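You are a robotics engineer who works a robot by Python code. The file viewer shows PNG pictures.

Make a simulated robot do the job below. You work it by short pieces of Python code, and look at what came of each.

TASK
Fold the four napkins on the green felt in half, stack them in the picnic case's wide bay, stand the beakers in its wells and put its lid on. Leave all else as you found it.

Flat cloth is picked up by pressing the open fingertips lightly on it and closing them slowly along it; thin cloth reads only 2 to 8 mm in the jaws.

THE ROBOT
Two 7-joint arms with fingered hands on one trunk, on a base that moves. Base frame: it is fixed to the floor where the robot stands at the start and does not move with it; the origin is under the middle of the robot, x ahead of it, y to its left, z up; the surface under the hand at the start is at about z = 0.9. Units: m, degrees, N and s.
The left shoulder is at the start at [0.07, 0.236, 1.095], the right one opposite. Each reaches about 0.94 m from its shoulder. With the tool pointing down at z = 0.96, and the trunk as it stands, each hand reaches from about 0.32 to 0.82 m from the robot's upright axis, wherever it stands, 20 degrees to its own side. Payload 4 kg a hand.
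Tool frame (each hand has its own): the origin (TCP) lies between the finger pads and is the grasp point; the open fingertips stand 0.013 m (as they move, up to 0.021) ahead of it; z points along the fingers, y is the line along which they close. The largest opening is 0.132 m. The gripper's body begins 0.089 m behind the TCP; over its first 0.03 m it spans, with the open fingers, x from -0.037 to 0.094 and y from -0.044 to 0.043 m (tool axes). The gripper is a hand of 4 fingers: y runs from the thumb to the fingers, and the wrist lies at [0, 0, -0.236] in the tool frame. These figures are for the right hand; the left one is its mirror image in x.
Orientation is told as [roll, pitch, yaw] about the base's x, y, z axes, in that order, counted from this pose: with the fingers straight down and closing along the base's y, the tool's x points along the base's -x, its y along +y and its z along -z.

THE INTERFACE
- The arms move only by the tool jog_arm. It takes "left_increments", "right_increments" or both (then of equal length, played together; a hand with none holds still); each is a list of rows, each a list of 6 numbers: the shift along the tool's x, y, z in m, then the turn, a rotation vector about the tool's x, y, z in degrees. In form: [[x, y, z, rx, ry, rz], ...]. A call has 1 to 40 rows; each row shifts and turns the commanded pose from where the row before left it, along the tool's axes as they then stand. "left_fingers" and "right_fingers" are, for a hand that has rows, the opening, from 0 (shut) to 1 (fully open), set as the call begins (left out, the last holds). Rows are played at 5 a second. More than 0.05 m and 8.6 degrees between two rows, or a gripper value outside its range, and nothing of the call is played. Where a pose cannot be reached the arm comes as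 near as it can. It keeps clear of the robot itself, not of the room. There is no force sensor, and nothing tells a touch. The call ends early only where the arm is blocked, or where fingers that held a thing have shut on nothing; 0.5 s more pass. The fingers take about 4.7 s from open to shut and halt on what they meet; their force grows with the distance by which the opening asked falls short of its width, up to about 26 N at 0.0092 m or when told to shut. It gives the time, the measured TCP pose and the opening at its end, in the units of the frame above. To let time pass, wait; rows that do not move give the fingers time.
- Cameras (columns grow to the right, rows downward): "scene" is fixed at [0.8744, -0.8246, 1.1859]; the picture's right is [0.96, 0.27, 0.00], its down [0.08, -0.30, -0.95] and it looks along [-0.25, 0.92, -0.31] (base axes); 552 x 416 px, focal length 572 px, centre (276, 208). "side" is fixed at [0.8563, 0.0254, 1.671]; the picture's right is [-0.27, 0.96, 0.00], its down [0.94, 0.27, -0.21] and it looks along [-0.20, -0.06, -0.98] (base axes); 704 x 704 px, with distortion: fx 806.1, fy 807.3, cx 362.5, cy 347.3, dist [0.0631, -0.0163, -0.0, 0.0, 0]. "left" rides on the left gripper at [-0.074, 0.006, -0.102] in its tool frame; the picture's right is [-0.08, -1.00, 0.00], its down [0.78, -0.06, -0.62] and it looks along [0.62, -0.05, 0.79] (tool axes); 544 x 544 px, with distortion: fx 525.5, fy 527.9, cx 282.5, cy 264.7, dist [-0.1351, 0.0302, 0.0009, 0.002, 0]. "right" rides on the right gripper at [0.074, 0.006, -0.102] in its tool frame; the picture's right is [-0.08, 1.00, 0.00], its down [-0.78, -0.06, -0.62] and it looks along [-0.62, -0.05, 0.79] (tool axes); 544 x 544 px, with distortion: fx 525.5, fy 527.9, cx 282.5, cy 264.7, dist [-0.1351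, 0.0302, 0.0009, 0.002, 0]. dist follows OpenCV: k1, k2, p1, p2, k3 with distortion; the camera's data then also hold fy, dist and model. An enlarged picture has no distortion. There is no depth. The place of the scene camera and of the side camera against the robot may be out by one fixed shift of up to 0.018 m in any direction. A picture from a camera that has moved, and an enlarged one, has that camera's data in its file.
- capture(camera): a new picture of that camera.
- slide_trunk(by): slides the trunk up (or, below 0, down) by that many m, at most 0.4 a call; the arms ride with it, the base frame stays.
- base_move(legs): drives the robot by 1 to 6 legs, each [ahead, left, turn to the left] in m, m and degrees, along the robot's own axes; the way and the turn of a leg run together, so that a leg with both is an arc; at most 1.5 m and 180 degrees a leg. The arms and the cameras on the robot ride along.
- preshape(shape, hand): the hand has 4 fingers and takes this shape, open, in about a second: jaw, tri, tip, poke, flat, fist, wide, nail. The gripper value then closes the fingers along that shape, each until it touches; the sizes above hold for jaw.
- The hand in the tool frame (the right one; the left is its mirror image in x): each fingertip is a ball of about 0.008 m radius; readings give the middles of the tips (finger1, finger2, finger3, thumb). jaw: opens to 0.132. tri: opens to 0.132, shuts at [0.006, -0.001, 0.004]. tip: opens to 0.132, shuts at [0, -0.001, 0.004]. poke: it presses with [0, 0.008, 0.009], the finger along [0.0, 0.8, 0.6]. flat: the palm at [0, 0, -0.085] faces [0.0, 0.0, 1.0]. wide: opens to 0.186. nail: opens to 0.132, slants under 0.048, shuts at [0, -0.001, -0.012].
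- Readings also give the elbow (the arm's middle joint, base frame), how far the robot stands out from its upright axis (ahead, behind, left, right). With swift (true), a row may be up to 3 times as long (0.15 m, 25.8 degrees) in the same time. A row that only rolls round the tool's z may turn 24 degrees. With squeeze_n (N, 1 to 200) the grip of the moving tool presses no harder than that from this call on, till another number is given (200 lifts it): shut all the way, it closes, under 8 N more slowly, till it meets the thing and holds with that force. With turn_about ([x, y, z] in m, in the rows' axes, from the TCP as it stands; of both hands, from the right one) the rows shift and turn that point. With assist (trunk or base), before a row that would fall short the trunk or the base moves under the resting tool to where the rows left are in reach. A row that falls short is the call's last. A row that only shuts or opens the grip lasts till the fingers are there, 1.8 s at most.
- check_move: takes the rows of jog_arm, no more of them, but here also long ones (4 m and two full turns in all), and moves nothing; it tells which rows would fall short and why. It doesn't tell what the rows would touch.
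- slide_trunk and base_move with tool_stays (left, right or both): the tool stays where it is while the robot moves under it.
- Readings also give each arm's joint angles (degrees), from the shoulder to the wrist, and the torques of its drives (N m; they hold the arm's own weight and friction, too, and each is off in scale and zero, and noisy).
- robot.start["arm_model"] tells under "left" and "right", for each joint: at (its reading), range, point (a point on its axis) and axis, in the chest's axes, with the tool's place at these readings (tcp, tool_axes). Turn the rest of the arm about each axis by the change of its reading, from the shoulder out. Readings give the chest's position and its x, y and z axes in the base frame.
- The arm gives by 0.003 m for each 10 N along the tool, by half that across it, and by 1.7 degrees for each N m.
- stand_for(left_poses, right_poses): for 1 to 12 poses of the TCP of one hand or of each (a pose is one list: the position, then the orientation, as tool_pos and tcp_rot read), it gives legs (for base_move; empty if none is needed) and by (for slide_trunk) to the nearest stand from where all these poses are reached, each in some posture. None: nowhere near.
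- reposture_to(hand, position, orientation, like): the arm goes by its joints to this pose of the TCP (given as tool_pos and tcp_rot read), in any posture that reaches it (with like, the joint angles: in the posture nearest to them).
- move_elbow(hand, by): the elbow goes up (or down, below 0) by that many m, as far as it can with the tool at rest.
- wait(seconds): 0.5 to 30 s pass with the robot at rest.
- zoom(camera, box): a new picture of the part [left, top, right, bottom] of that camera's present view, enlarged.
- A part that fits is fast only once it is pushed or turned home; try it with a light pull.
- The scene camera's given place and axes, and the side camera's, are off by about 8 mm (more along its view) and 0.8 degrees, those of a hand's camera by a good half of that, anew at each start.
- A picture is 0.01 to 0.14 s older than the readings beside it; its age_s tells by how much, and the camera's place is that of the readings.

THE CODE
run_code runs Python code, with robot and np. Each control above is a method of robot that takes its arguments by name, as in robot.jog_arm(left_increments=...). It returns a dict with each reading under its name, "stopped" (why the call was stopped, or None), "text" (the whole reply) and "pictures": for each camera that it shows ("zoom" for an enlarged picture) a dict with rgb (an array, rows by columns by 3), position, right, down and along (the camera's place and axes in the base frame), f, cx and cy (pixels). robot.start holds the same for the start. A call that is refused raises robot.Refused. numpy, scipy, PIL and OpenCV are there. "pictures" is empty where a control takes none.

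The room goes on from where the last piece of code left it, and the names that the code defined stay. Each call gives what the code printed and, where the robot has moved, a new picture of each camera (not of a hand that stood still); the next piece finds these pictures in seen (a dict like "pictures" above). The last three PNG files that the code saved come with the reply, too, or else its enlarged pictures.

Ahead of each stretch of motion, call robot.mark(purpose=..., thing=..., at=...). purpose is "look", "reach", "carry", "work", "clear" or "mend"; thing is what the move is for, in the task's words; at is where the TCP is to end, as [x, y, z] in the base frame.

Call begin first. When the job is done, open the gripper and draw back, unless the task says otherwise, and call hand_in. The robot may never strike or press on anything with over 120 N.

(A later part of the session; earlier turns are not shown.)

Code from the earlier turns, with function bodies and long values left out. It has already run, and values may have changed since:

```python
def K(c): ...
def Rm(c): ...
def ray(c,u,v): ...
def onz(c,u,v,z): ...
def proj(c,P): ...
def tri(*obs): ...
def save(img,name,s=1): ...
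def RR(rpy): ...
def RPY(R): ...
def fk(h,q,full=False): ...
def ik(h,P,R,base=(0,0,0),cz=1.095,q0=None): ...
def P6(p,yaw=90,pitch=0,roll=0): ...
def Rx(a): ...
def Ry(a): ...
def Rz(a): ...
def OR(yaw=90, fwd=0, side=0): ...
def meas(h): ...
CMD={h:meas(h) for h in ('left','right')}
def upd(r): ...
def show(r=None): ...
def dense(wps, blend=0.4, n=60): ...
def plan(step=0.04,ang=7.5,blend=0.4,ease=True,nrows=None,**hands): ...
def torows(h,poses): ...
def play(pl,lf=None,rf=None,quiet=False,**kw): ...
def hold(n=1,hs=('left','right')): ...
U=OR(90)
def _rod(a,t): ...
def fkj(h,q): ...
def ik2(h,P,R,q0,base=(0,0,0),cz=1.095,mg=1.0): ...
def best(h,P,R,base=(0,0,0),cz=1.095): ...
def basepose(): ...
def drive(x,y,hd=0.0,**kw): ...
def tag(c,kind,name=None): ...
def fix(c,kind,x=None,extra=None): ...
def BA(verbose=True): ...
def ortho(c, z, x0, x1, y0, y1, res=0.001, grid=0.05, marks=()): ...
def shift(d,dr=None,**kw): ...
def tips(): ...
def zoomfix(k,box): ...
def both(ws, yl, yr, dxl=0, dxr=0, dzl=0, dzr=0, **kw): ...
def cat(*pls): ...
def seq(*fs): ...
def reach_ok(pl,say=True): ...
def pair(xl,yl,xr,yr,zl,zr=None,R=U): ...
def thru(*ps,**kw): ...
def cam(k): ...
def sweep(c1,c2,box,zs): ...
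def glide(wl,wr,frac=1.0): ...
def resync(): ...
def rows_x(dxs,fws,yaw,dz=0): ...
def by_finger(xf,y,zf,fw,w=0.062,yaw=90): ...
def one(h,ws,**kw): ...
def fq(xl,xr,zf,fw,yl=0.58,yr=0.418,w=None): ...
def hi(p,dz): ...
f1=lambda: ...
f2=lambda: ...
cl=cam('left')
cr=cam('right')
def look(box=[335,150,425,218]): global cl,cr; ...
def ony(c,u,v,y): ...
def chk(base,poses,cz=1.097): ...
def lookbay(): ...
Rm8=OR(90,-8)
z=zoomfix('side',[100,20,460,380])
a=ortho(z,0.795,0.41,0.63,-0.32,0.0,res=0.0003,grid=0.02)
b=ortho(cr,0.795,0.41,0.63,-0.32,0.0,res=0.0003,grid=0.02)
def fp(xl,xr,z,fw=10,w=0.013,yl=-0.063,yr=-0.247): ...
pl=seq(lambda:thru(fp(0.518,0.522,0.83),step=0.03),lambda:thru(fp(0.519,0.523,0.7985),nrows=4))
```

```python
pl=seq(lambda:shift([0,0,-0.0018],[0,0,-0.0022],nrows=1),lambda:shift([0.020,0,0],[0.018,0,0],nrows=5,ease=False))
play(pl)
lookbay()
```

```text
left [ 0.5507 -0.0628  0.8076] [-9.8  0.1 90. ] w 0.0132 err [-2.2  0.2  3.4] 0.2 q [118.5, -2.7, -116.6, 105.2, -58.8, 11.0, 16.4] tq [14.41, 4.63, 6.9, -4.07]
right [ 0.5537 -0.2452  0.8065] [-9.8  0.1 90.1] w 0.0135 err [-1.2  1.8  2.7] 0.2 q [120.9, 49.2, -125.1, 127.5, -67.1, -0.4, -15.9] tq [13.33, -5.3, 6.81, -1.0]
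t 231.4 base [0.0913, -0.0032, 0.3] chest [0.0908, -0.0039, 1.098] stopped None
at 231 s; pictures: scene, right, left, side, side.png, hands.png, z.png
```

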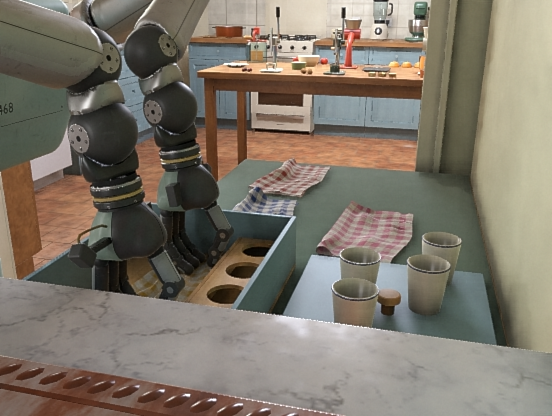

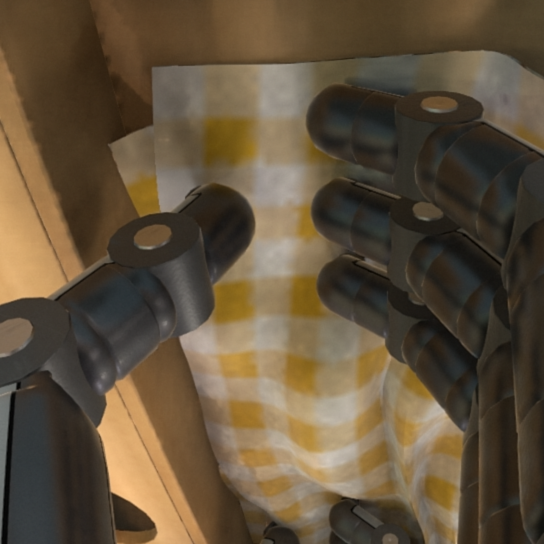

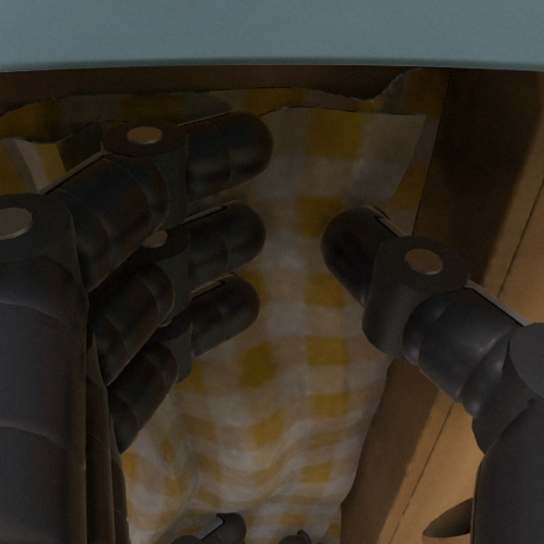

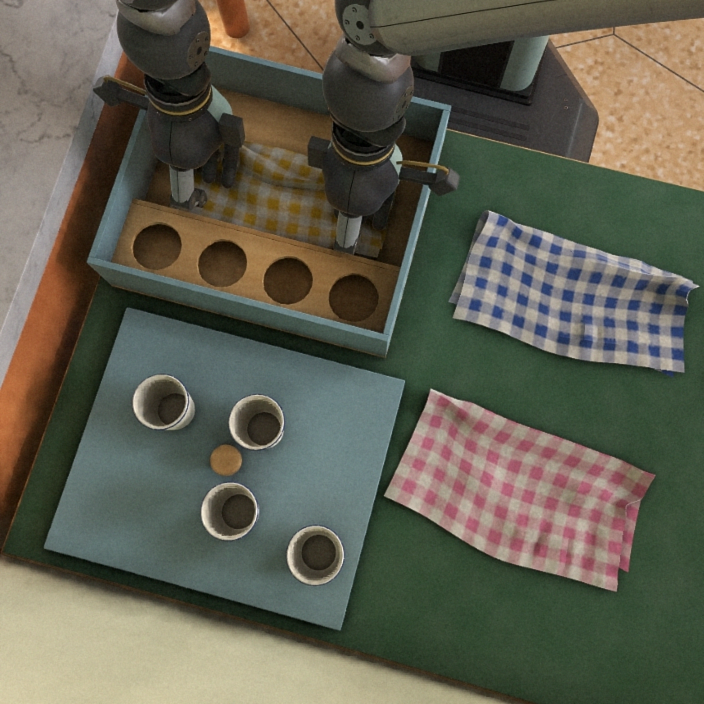

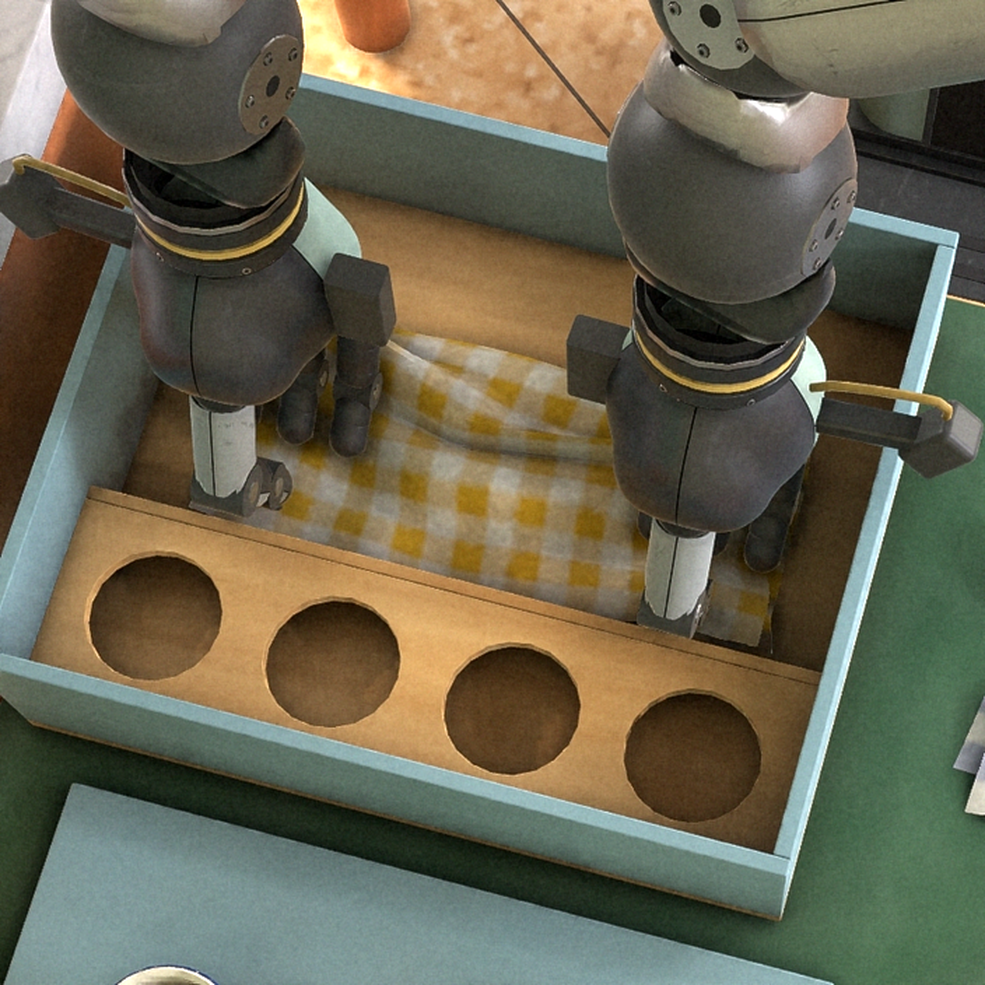

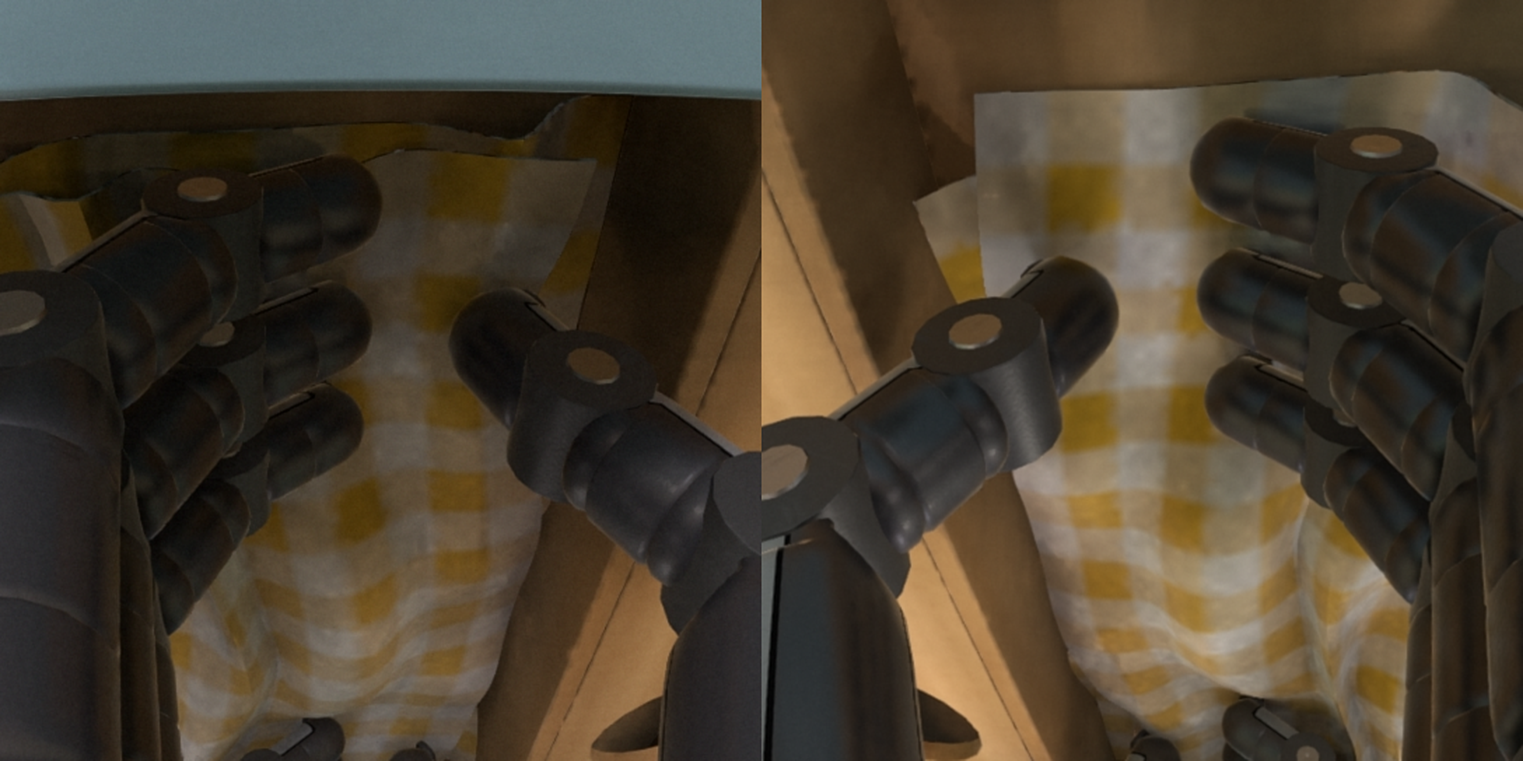

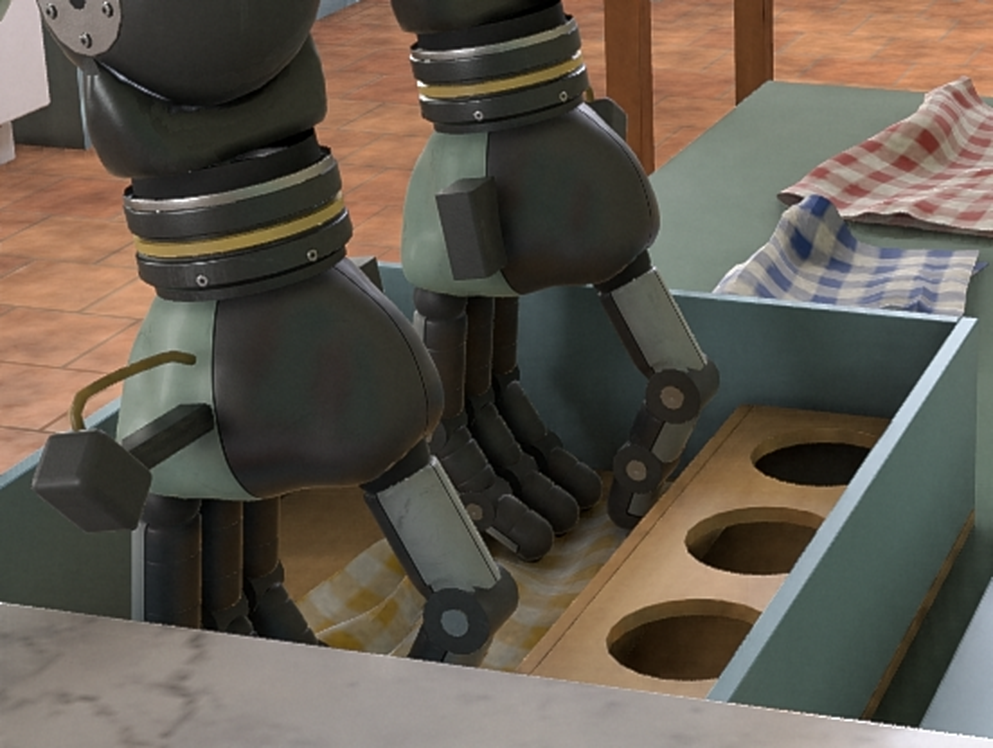

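```python
zb=zoomfix('side',[440,170,704,434]); zp=zoomfix('side',[380,350,670,640])
save(ortho(zb,0.79,0.45,0.65,0.03,0.35,res=0.0003,grid=0.02),'o1.png',1.1)
save(ortho(zp,0.79,0.68,0.88,0.02,0.34,res=0.0003,grid=0.02),'o2.png',1.1)
zs=zoomfix('scene',[225,150,345,240]);save(zs['rgb'],'z.png',1.8)
```

```text
at 231 s; pictures: o1.png, o2.png, z.png
```

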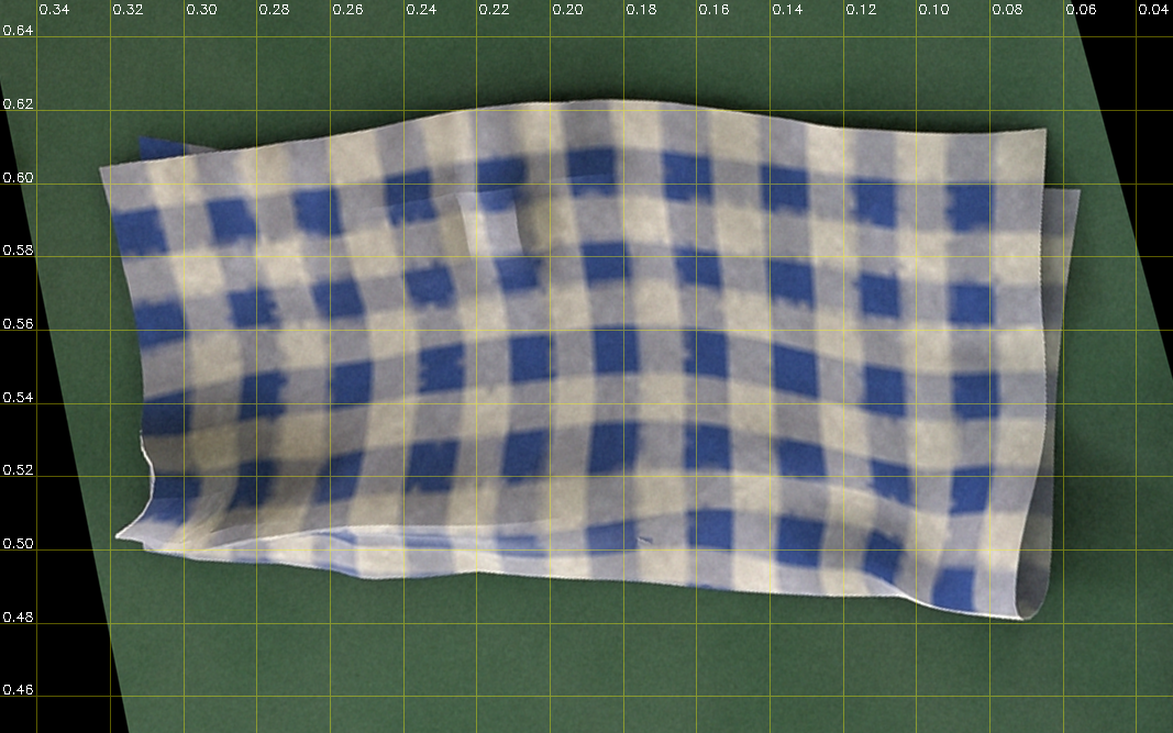

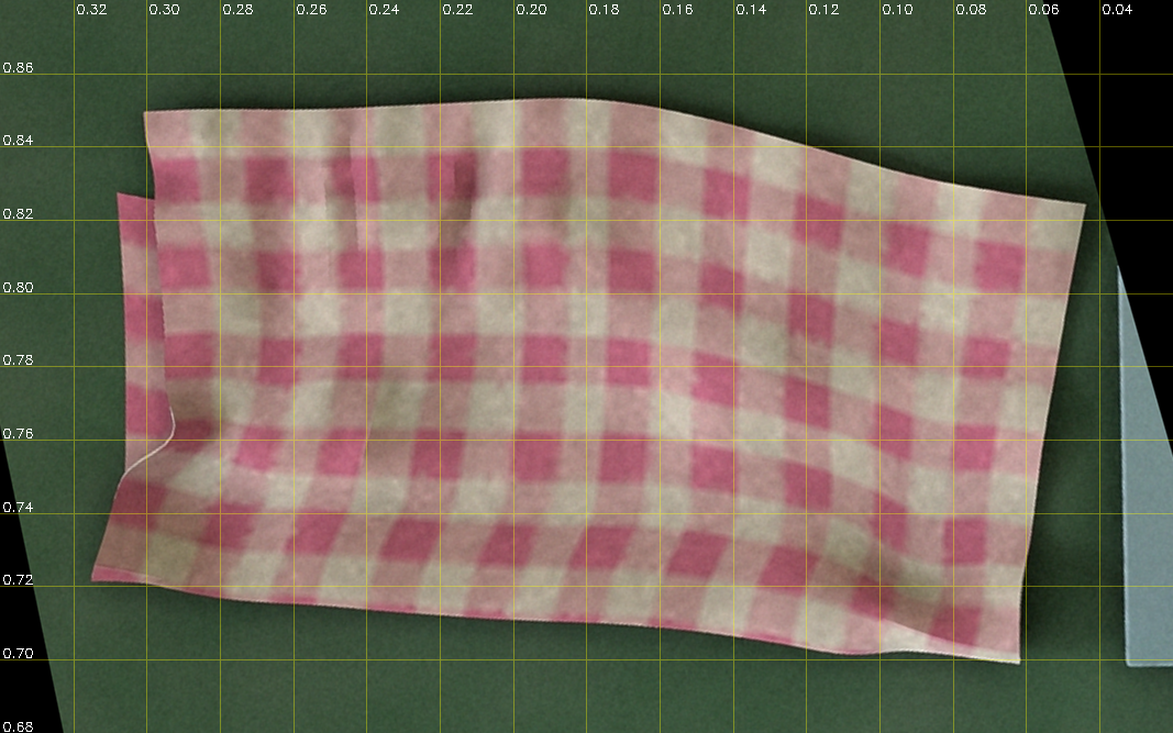

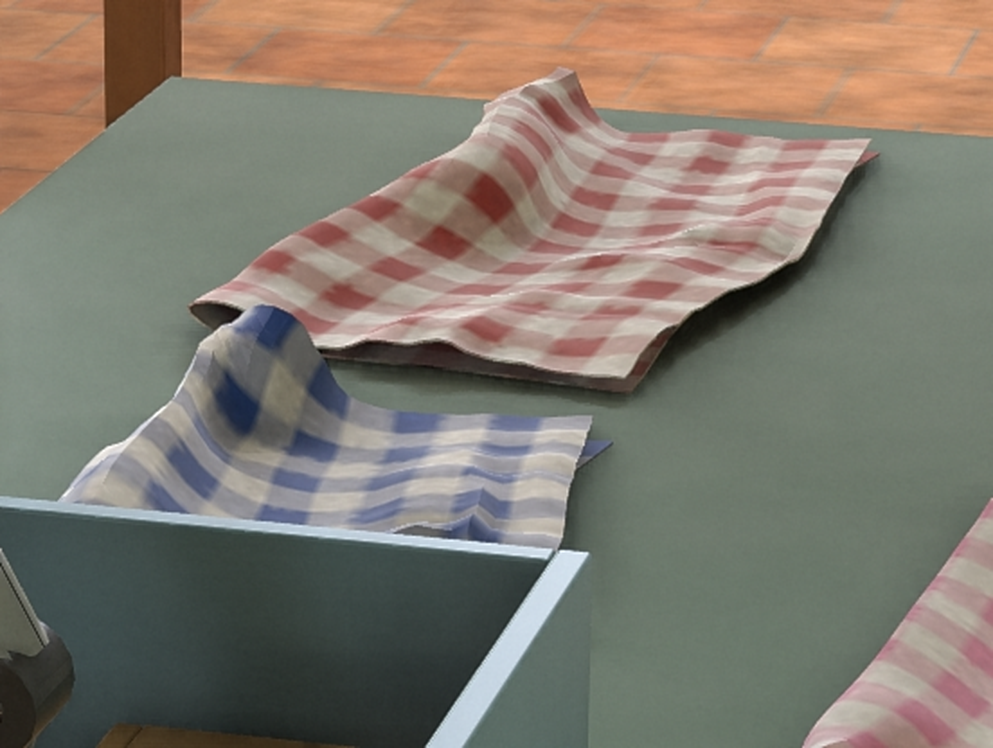

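```python
b=(0.0913,-0.0032,0.3)
ps=[('left',[0.50,0.275,0.795],U),('right',[0.493,0.105,0.795],U),('left',[0.50,0.275,1.0],U),('right',[0.493,0.105,1.0],U),
    ('left',[0.728,0.268,0.795],U),('right',[0.712,0.098,0.795],U),('right',[0.722,0.098,0.795],U),('left',[0.728,0.268,0.92],U),('right',[0.712,0.098,0.92],U),('right',[0.66,0.098,0.96],U)]
for o in chk(b,ps): print(o)
```

```text
('l', [130, 50, -140, 130, -62, 9, -19], np.float64(0.0))
('r', [119, -10, -117, 102, -52, 22, 23], np.float64(0.0))
('l', [159, 46, -136, 125, -75, 41, -25], np.float64(0.0))
('r', [141, -4, -108, 97, -59, 48, 17], np.float64(0.0))
('l', [114, 25, -138, 76, -59, 30, -40], np.float64(0.0))
('r', [107, -22, -137, 46, -57, 47, -14], np.float64(0.4))
('r', [107, -22, -139, 46, -54, 48, -12], np.float64(6.5))
('l', [129, 20, -146, 76, -60, 45, -41], np.float64(0.0))
('r', [125, -22, -144, 54, -41, 63, 0], np.float64(3.1))
('r', [132, -17, -133, 66, -51, 59, -2], np.float64(0.0))
at 231 s; pictures: none, as the robot has not moved
```

```python
robot.mark(purpose='reach',thing='blue napkin',at=[0.4995,0.275,0.795])
pl=seq(lambda:shift([-0.004,0,0.02],nrows=1),
       lambda:thru(pair(0.53,-0.060,0.53,-0.243,0.915,0.915,U),pair(0.503,0.26,0.497,0.088,0.915,0.915,U),pair(0.4995,0.275,0.4925,0.105,0.84,0.835,U),step=0.045,blend=0.3))
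print(len(pl['left']), [ (np.round(p[0],3).tolist()) for p in pl['right']])
if reach_ok(pl): play(pl,lf=0.026/0.132,rf=0.023/0.132)
look([200,120,340,240])
z=zoomfix('side',[100,20,460,380]);save(np.clip(z['rgb']*1.2,0,255),'side.png',1.3)
```

```text
13 [[0.551, -0.247, 0.824], [0.546, -0.246, 0.845], [0.536, -0.244, 0.888], [0.528, -0.211, 0.91], [0.523, -0.168, 0.915], [0.518, -0.125, 0.915], [0.514, -0.081, 0.915], [0.51, -0.038, 0.915], [0.505, 0.005, 0.915], [0.501, 0.049, 0.912], [0.496, 0.089, 0.898], [0.494, 0.1, 0.856], [0.492, 0.105, 0.835]]
left [0.4993 0.2757 0.8409] [-0.1  0.3 90.2] w 0.0261 err [-0.2  0.7  0.9] 0.4 q [133.2, 53.3, -131.9, 130.5, -70.0, 14.9, -19.3] tq [12.19, -5.16, 8.97, -3.3]
right [0.4928 0.1063 0.8354] [ 0.  -0.1 90.1] w 0.0224 err [0.3 1.3 0.4] 0.1 q [117.8, -6.5, -108.5, 101.0, -63.3, 22.8, 18.6] tq [16.09, 4.23, 7.72, -2.82]
t 235.2 base [0.0913, -0.0032, 0.3] chest [0.0917, -0.0009, 1.098] stopped None
at 235 s; pictures: scene, right, left, side, hands.png, z.png, side.png
```

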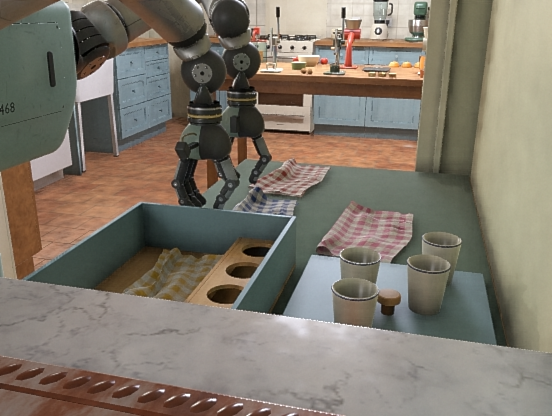

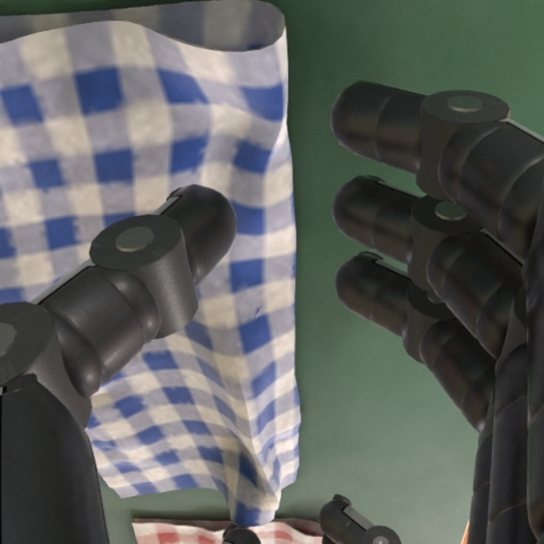

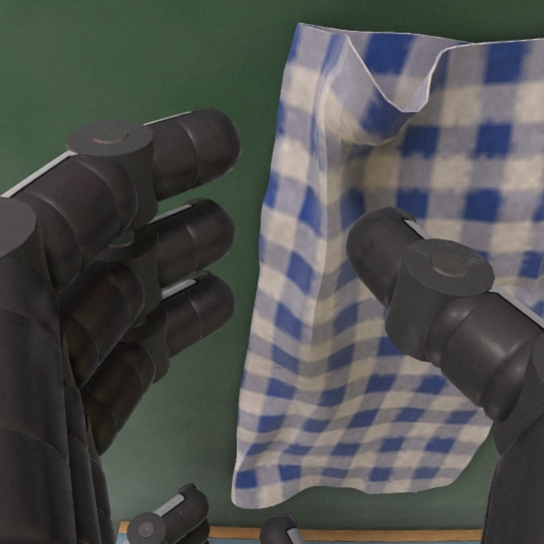

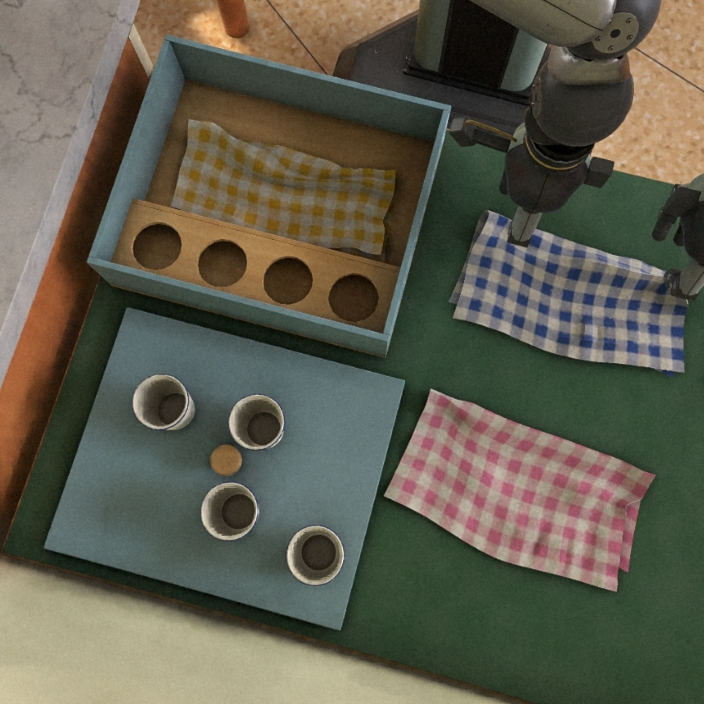

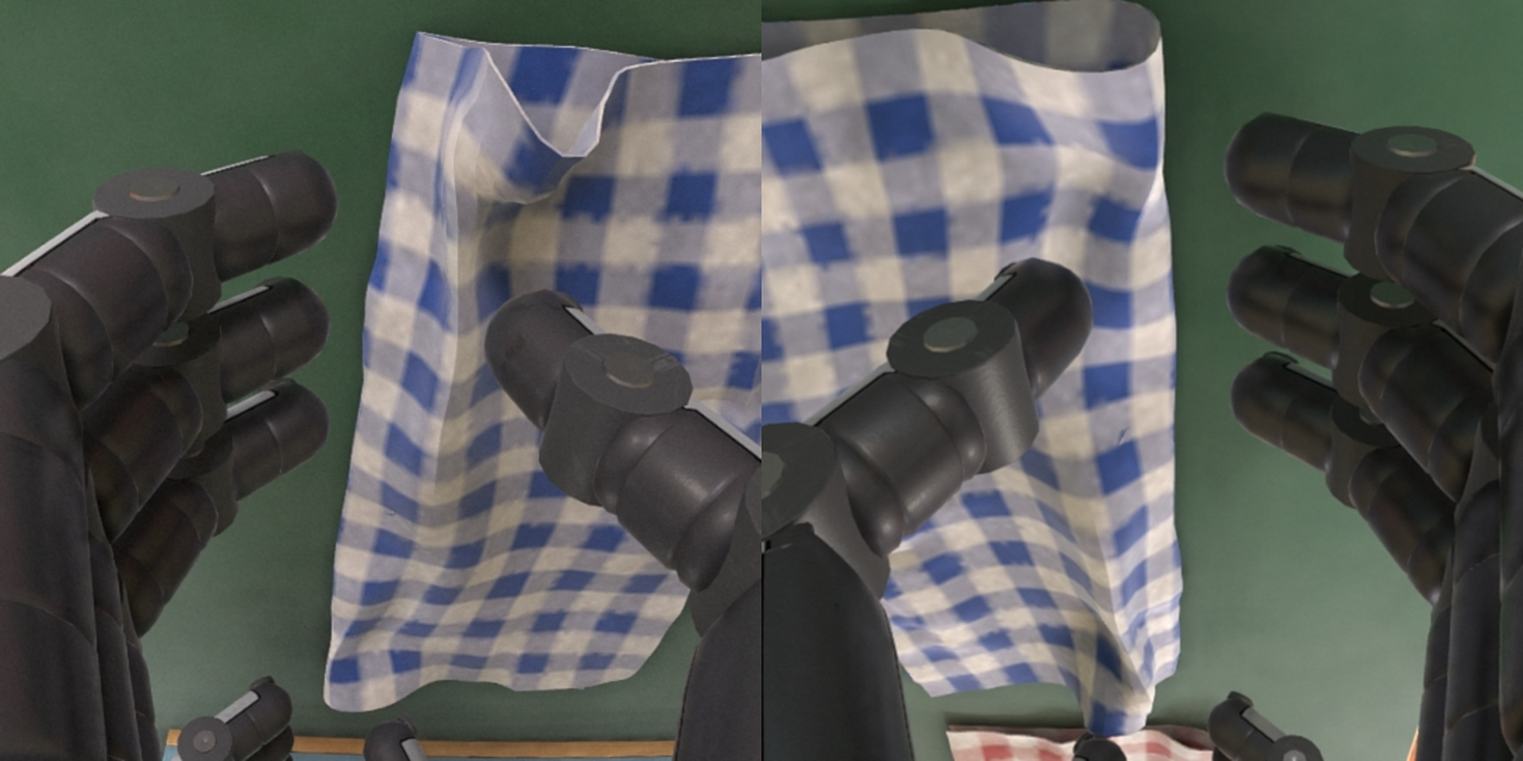

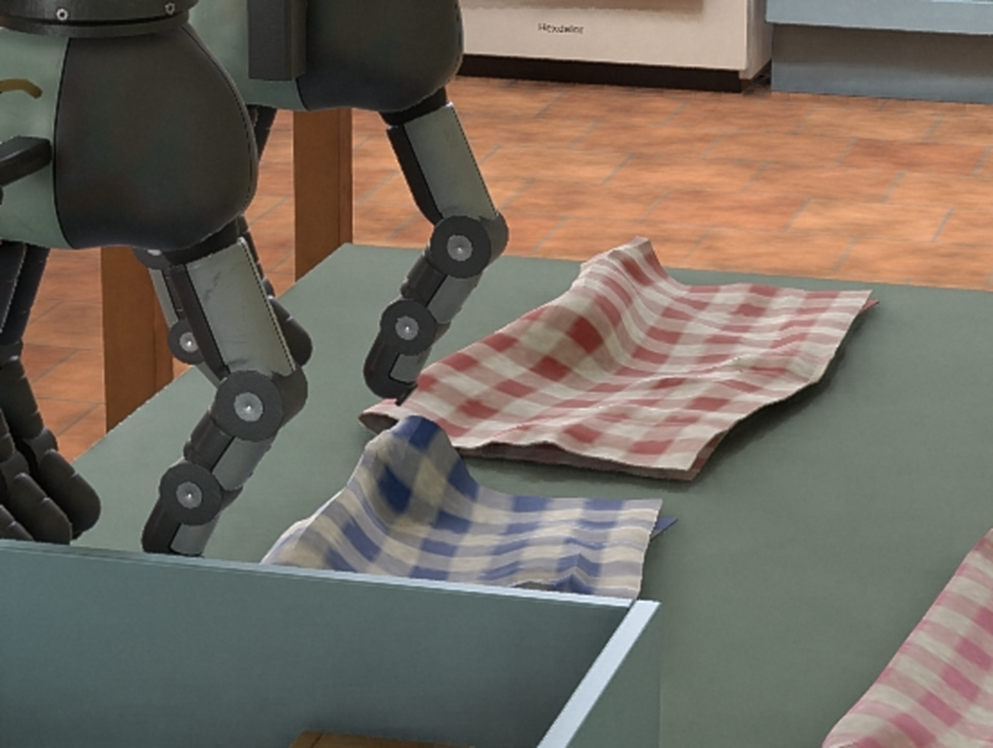

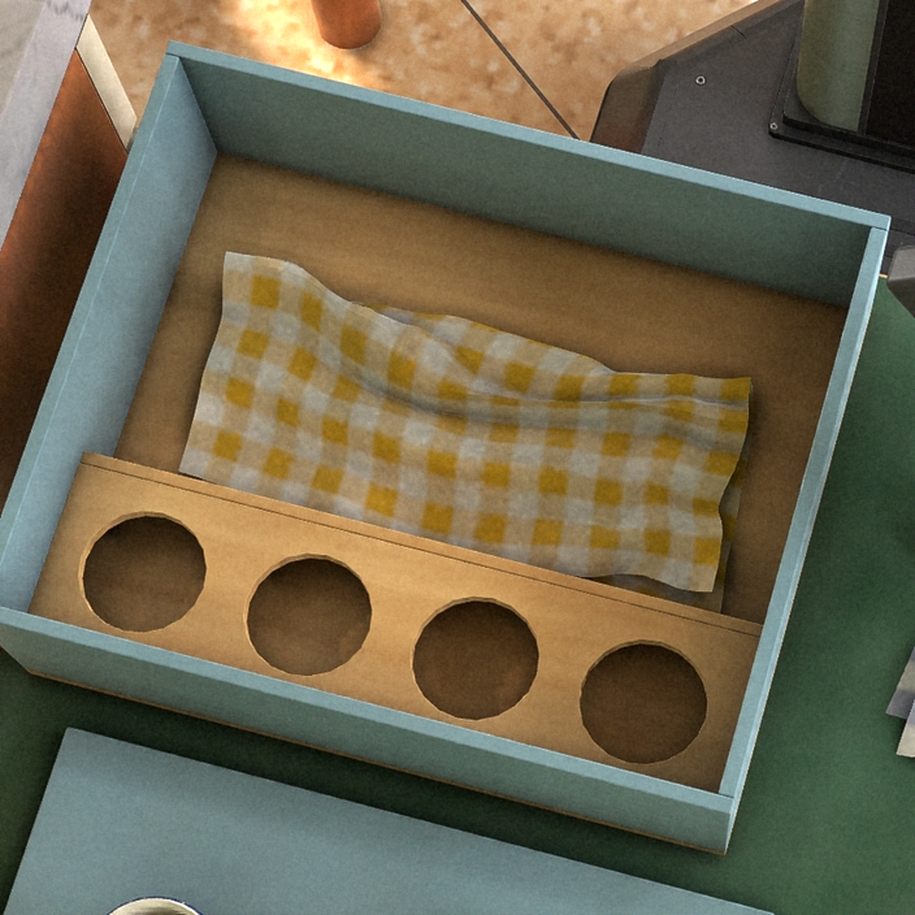

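```python
a=ortho(cl,0.792,0.45,0.57,0.20,0.34,res=0.0002,grid=0.01)
b=ortho(cr,0.792,0.45,0.57,0.04,0.18,res=0.0002,grid=0.01)
save(np.hstack([a,b]),'o.png',1.2)
```

```text
at 235 s; pictures: o.png
```

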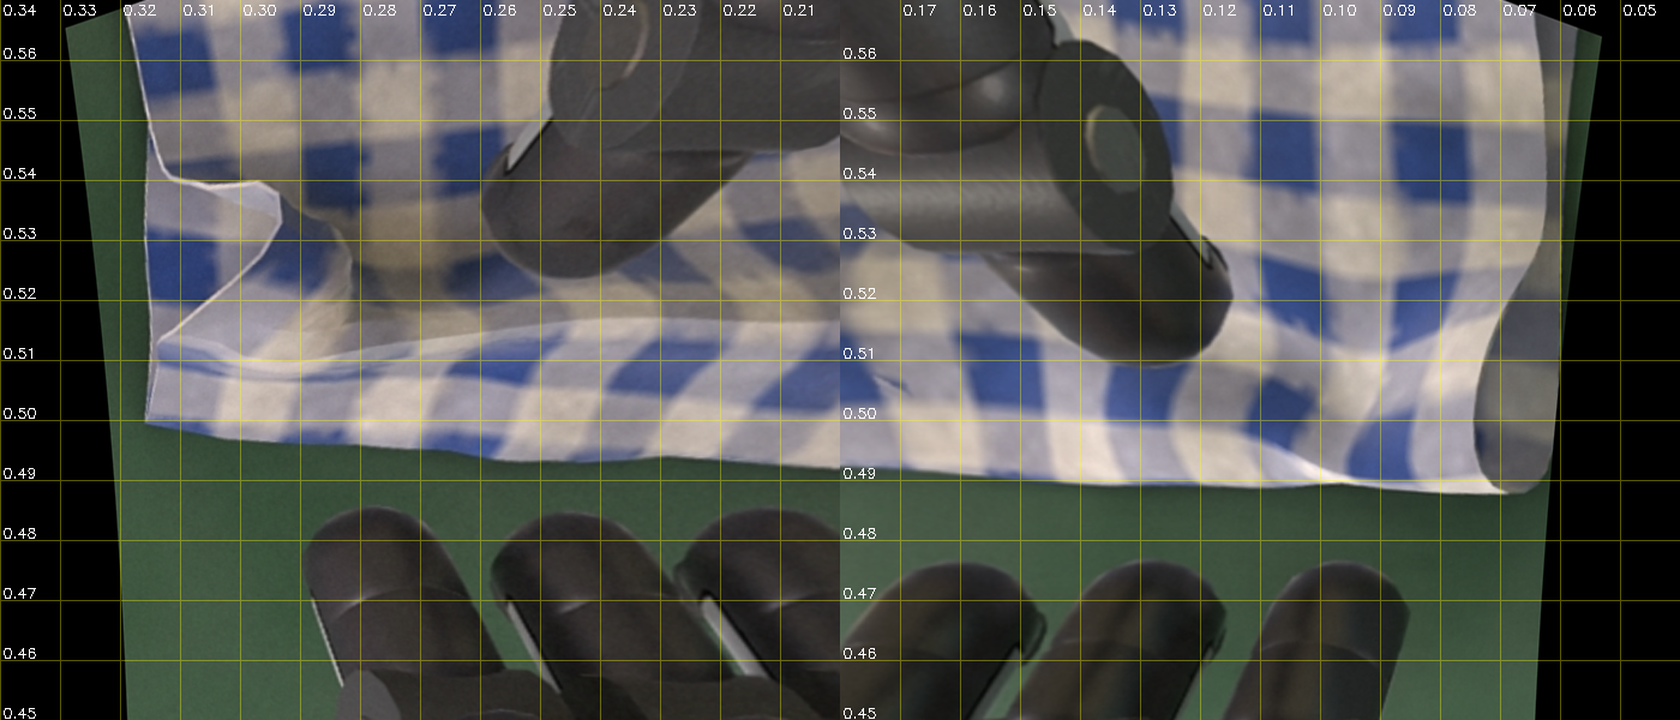

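```python
pl=thru(pair(0.501,0.275,0.4935,0.105,0.7935,0.7935,U),nrows=5)
play(pl)
pl=shift([0,0,0],[-0.002,0,0],nrows=3,ease=False)
play(pl,lf=0.013/0.132,rf=0.013/0.132,squeeze_n=10)
tips()
look(None)
z=zoomfix('side',[440,170,704,434]);save(z['rgb'],'side.png',1.3)
```

```text
left [0.5015 0.2752 0.796 ] [-0.3  0.2 90.3] w 0.0264 err [0.5 0.2 2.5] 0.5 q [124.4, 53.6, -130.9, 129.0, -68.2, 7.4, -20.2] tq [10.58, -4.22, 8.51, -2.01]
right [0.4934 0.1061 0.7958] [-0.2  0.  90.1] w 0.0228 err [-0.1  1.1  2.3] 0.2 q [113.6, -7.9, -111.6, 100.2, -61.4, 18.3, 18.5] tq [14.85, 1.64, 7.1, -2.03]
t 236.6 base [0.0913, -0.0032, 0.3] chest [0.0914, -0.0013, 1.099] stopped None
left [0.5006 0.2752 0.7955] [-0.2  0.3 90.3] w 0.0122 err [-0.4  0.2  2. ] 0.5 q [124.4, 53.7, -130.9, 129.0, -68.1, 7.5, -20.2] tq [11.77, -4.27, 8.33, -2.04]
right [0.4912 0.1061 0.7945] [-0.1 -0.1 90.1] w 0.0102 err [-0.3  1.1  1. ] 0.2 q [113.4, -7.9, -111.6, 100.4, -61.4, 18.2, 18.7] tq [17.05, 2.75, 7.51, -2.52]
t 238.5 base [0.0913, -0.0032, 0.3] chest [0.0915, -0.0011, 1.0988] stopped None
left [[0.0141, 0.0039], [0.0137, 0.0054], [0.0144, 0.0052], [-0.0128, 0.0017]]
right [[0.0112, 0.0052], [0.0111, 0.0044], [0.0129, 0.0051], [-0.0127, 0.0014]]
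at 239 s; pictures: scene, right, left, side, hands.png, side.png
```

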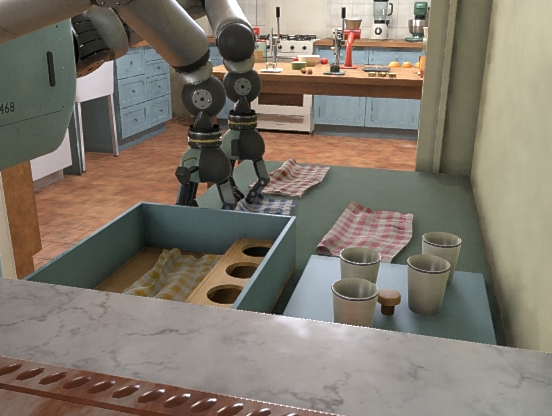

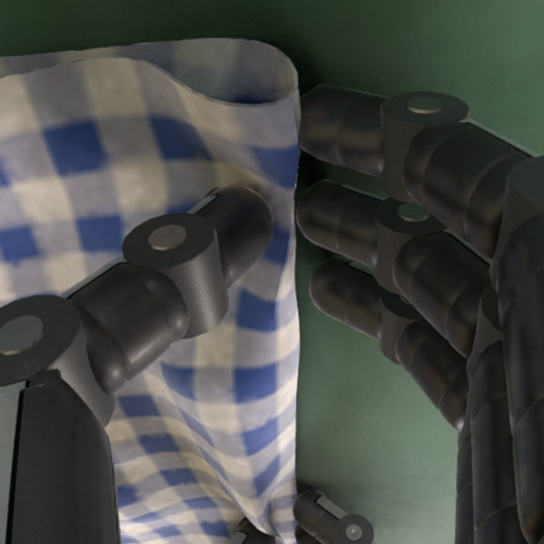

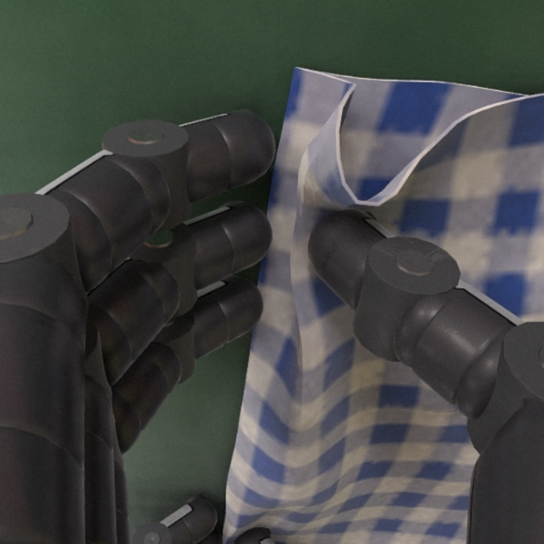

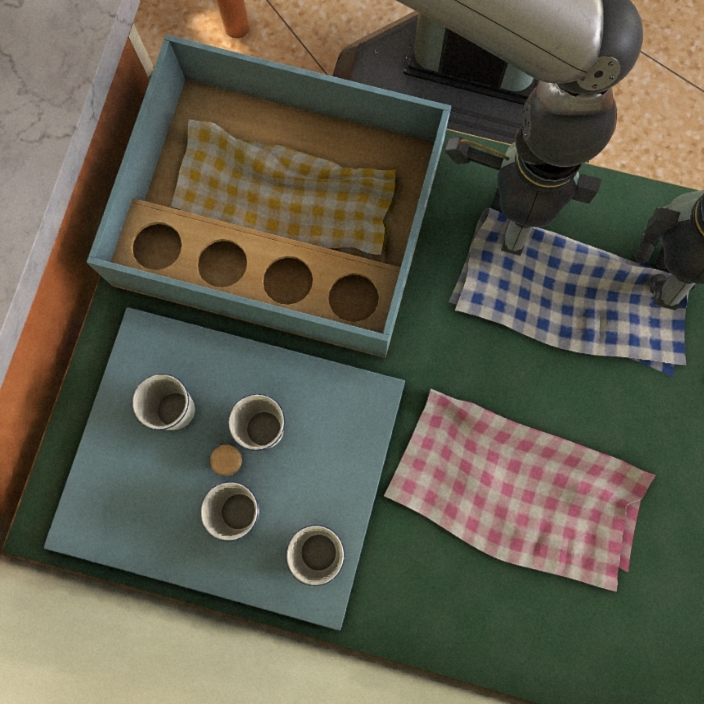

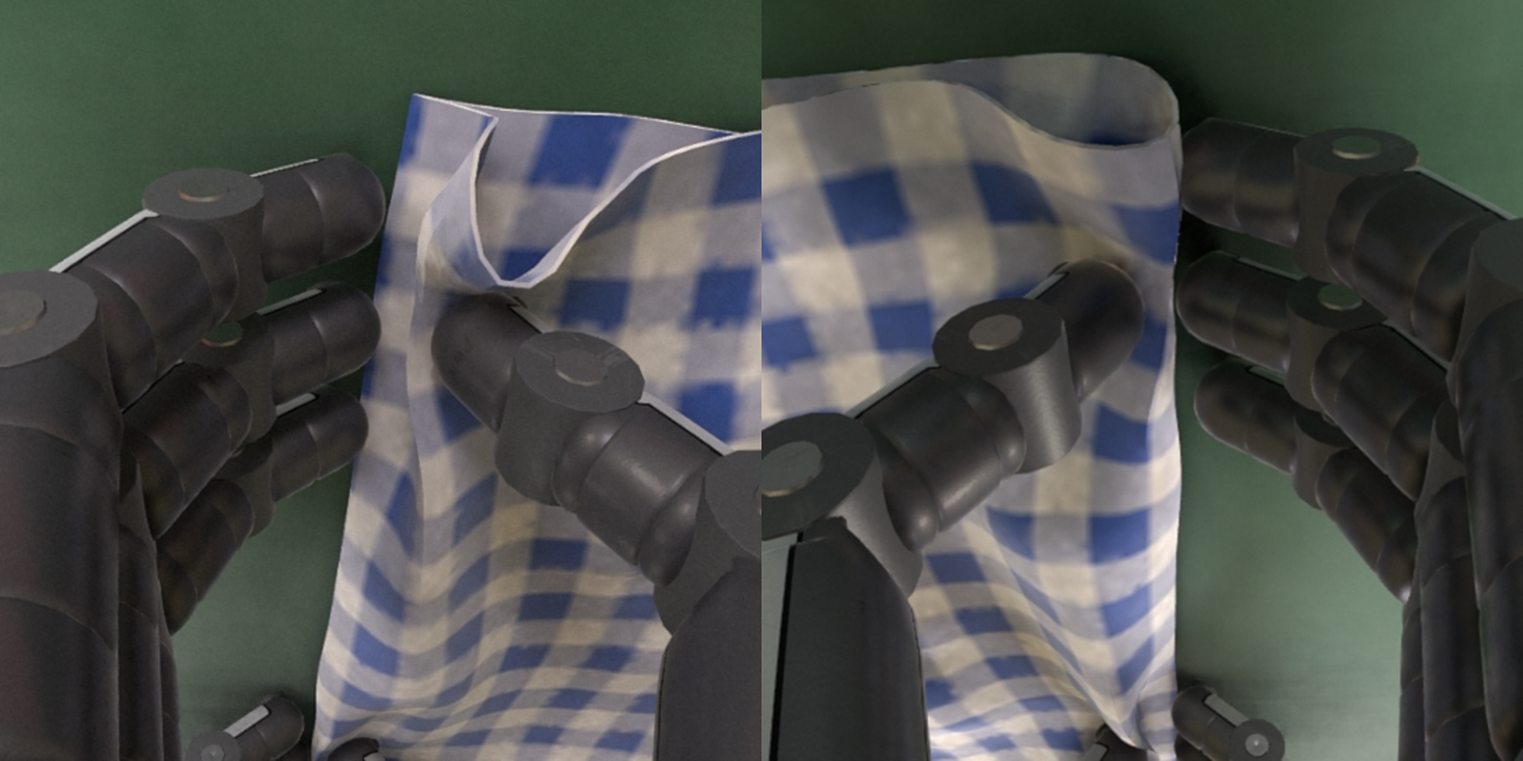

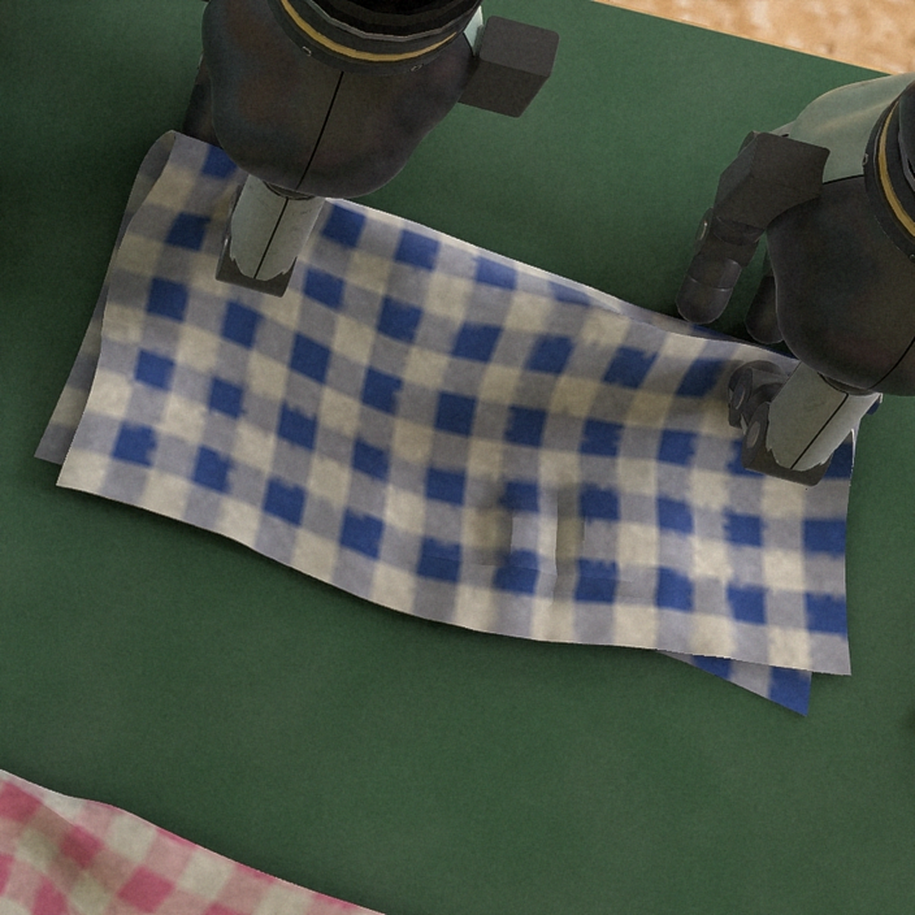

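```python
Pl,_=CMD['left'];Pr,_=CMD['right'];n=5
pl={'left':[(Pl+np.array([min(0.007,0.0028*(i+1)),0,0]),U) for i in range(n)],
    'right':[(Pr+np.array([min(0.004,0.002*(i+1)),0,-0.0005]),U) for i in range(n)]}
try: play(pl,lf=0,rf=0,squeeze_n=10)
except RuntimeError as e: print(e); resync()
tips()
look(None)
a=zoomfix('left',[190,110,420,340]);b=zoomfix('right',[170,100,400,330])
save(np.hstack([a['rgb'],b['rgb']]),'zz.png',1.3)
```

```text
left [0.5067 0.2753 0.7971] [ 0.1  0.2 90.3] w 0.0 err [-1.3  0.3  3.6] 0.4 q [124.1, 53.0, -130.7, 127.5, -68.2, 8.4, -20.9] tq [10.38, -4.43, 7.53, -3.22]
right [0.495  0.1067 0.7947] [ 0.  -0.1 90.2] w 0.0026 err [-0.5  1.7  1.7] 0.2 q [113.4, -8.0, -111.9, 99.5, -61.3, 18.6, 17.9] tq [16.65, 3.61, 6.75, -2.76]
t 240.0 base [0.0913, -0.0032, 0.3] chest [0.0906, -0.0012, 1.0989] stopped None
left [[0.0025, 0.0051], [0.0115, 0.0069], [0.0008, 0.0037], [-0.0062, 0.0038]]
right [[0.0051, 0.0021], [0.0097, 0.0051], [0.0057, 0.0041], [-0.0073, 0.0015]]
at 240 s; pictures: scene, right, left, side, hands.png, zz.png
```

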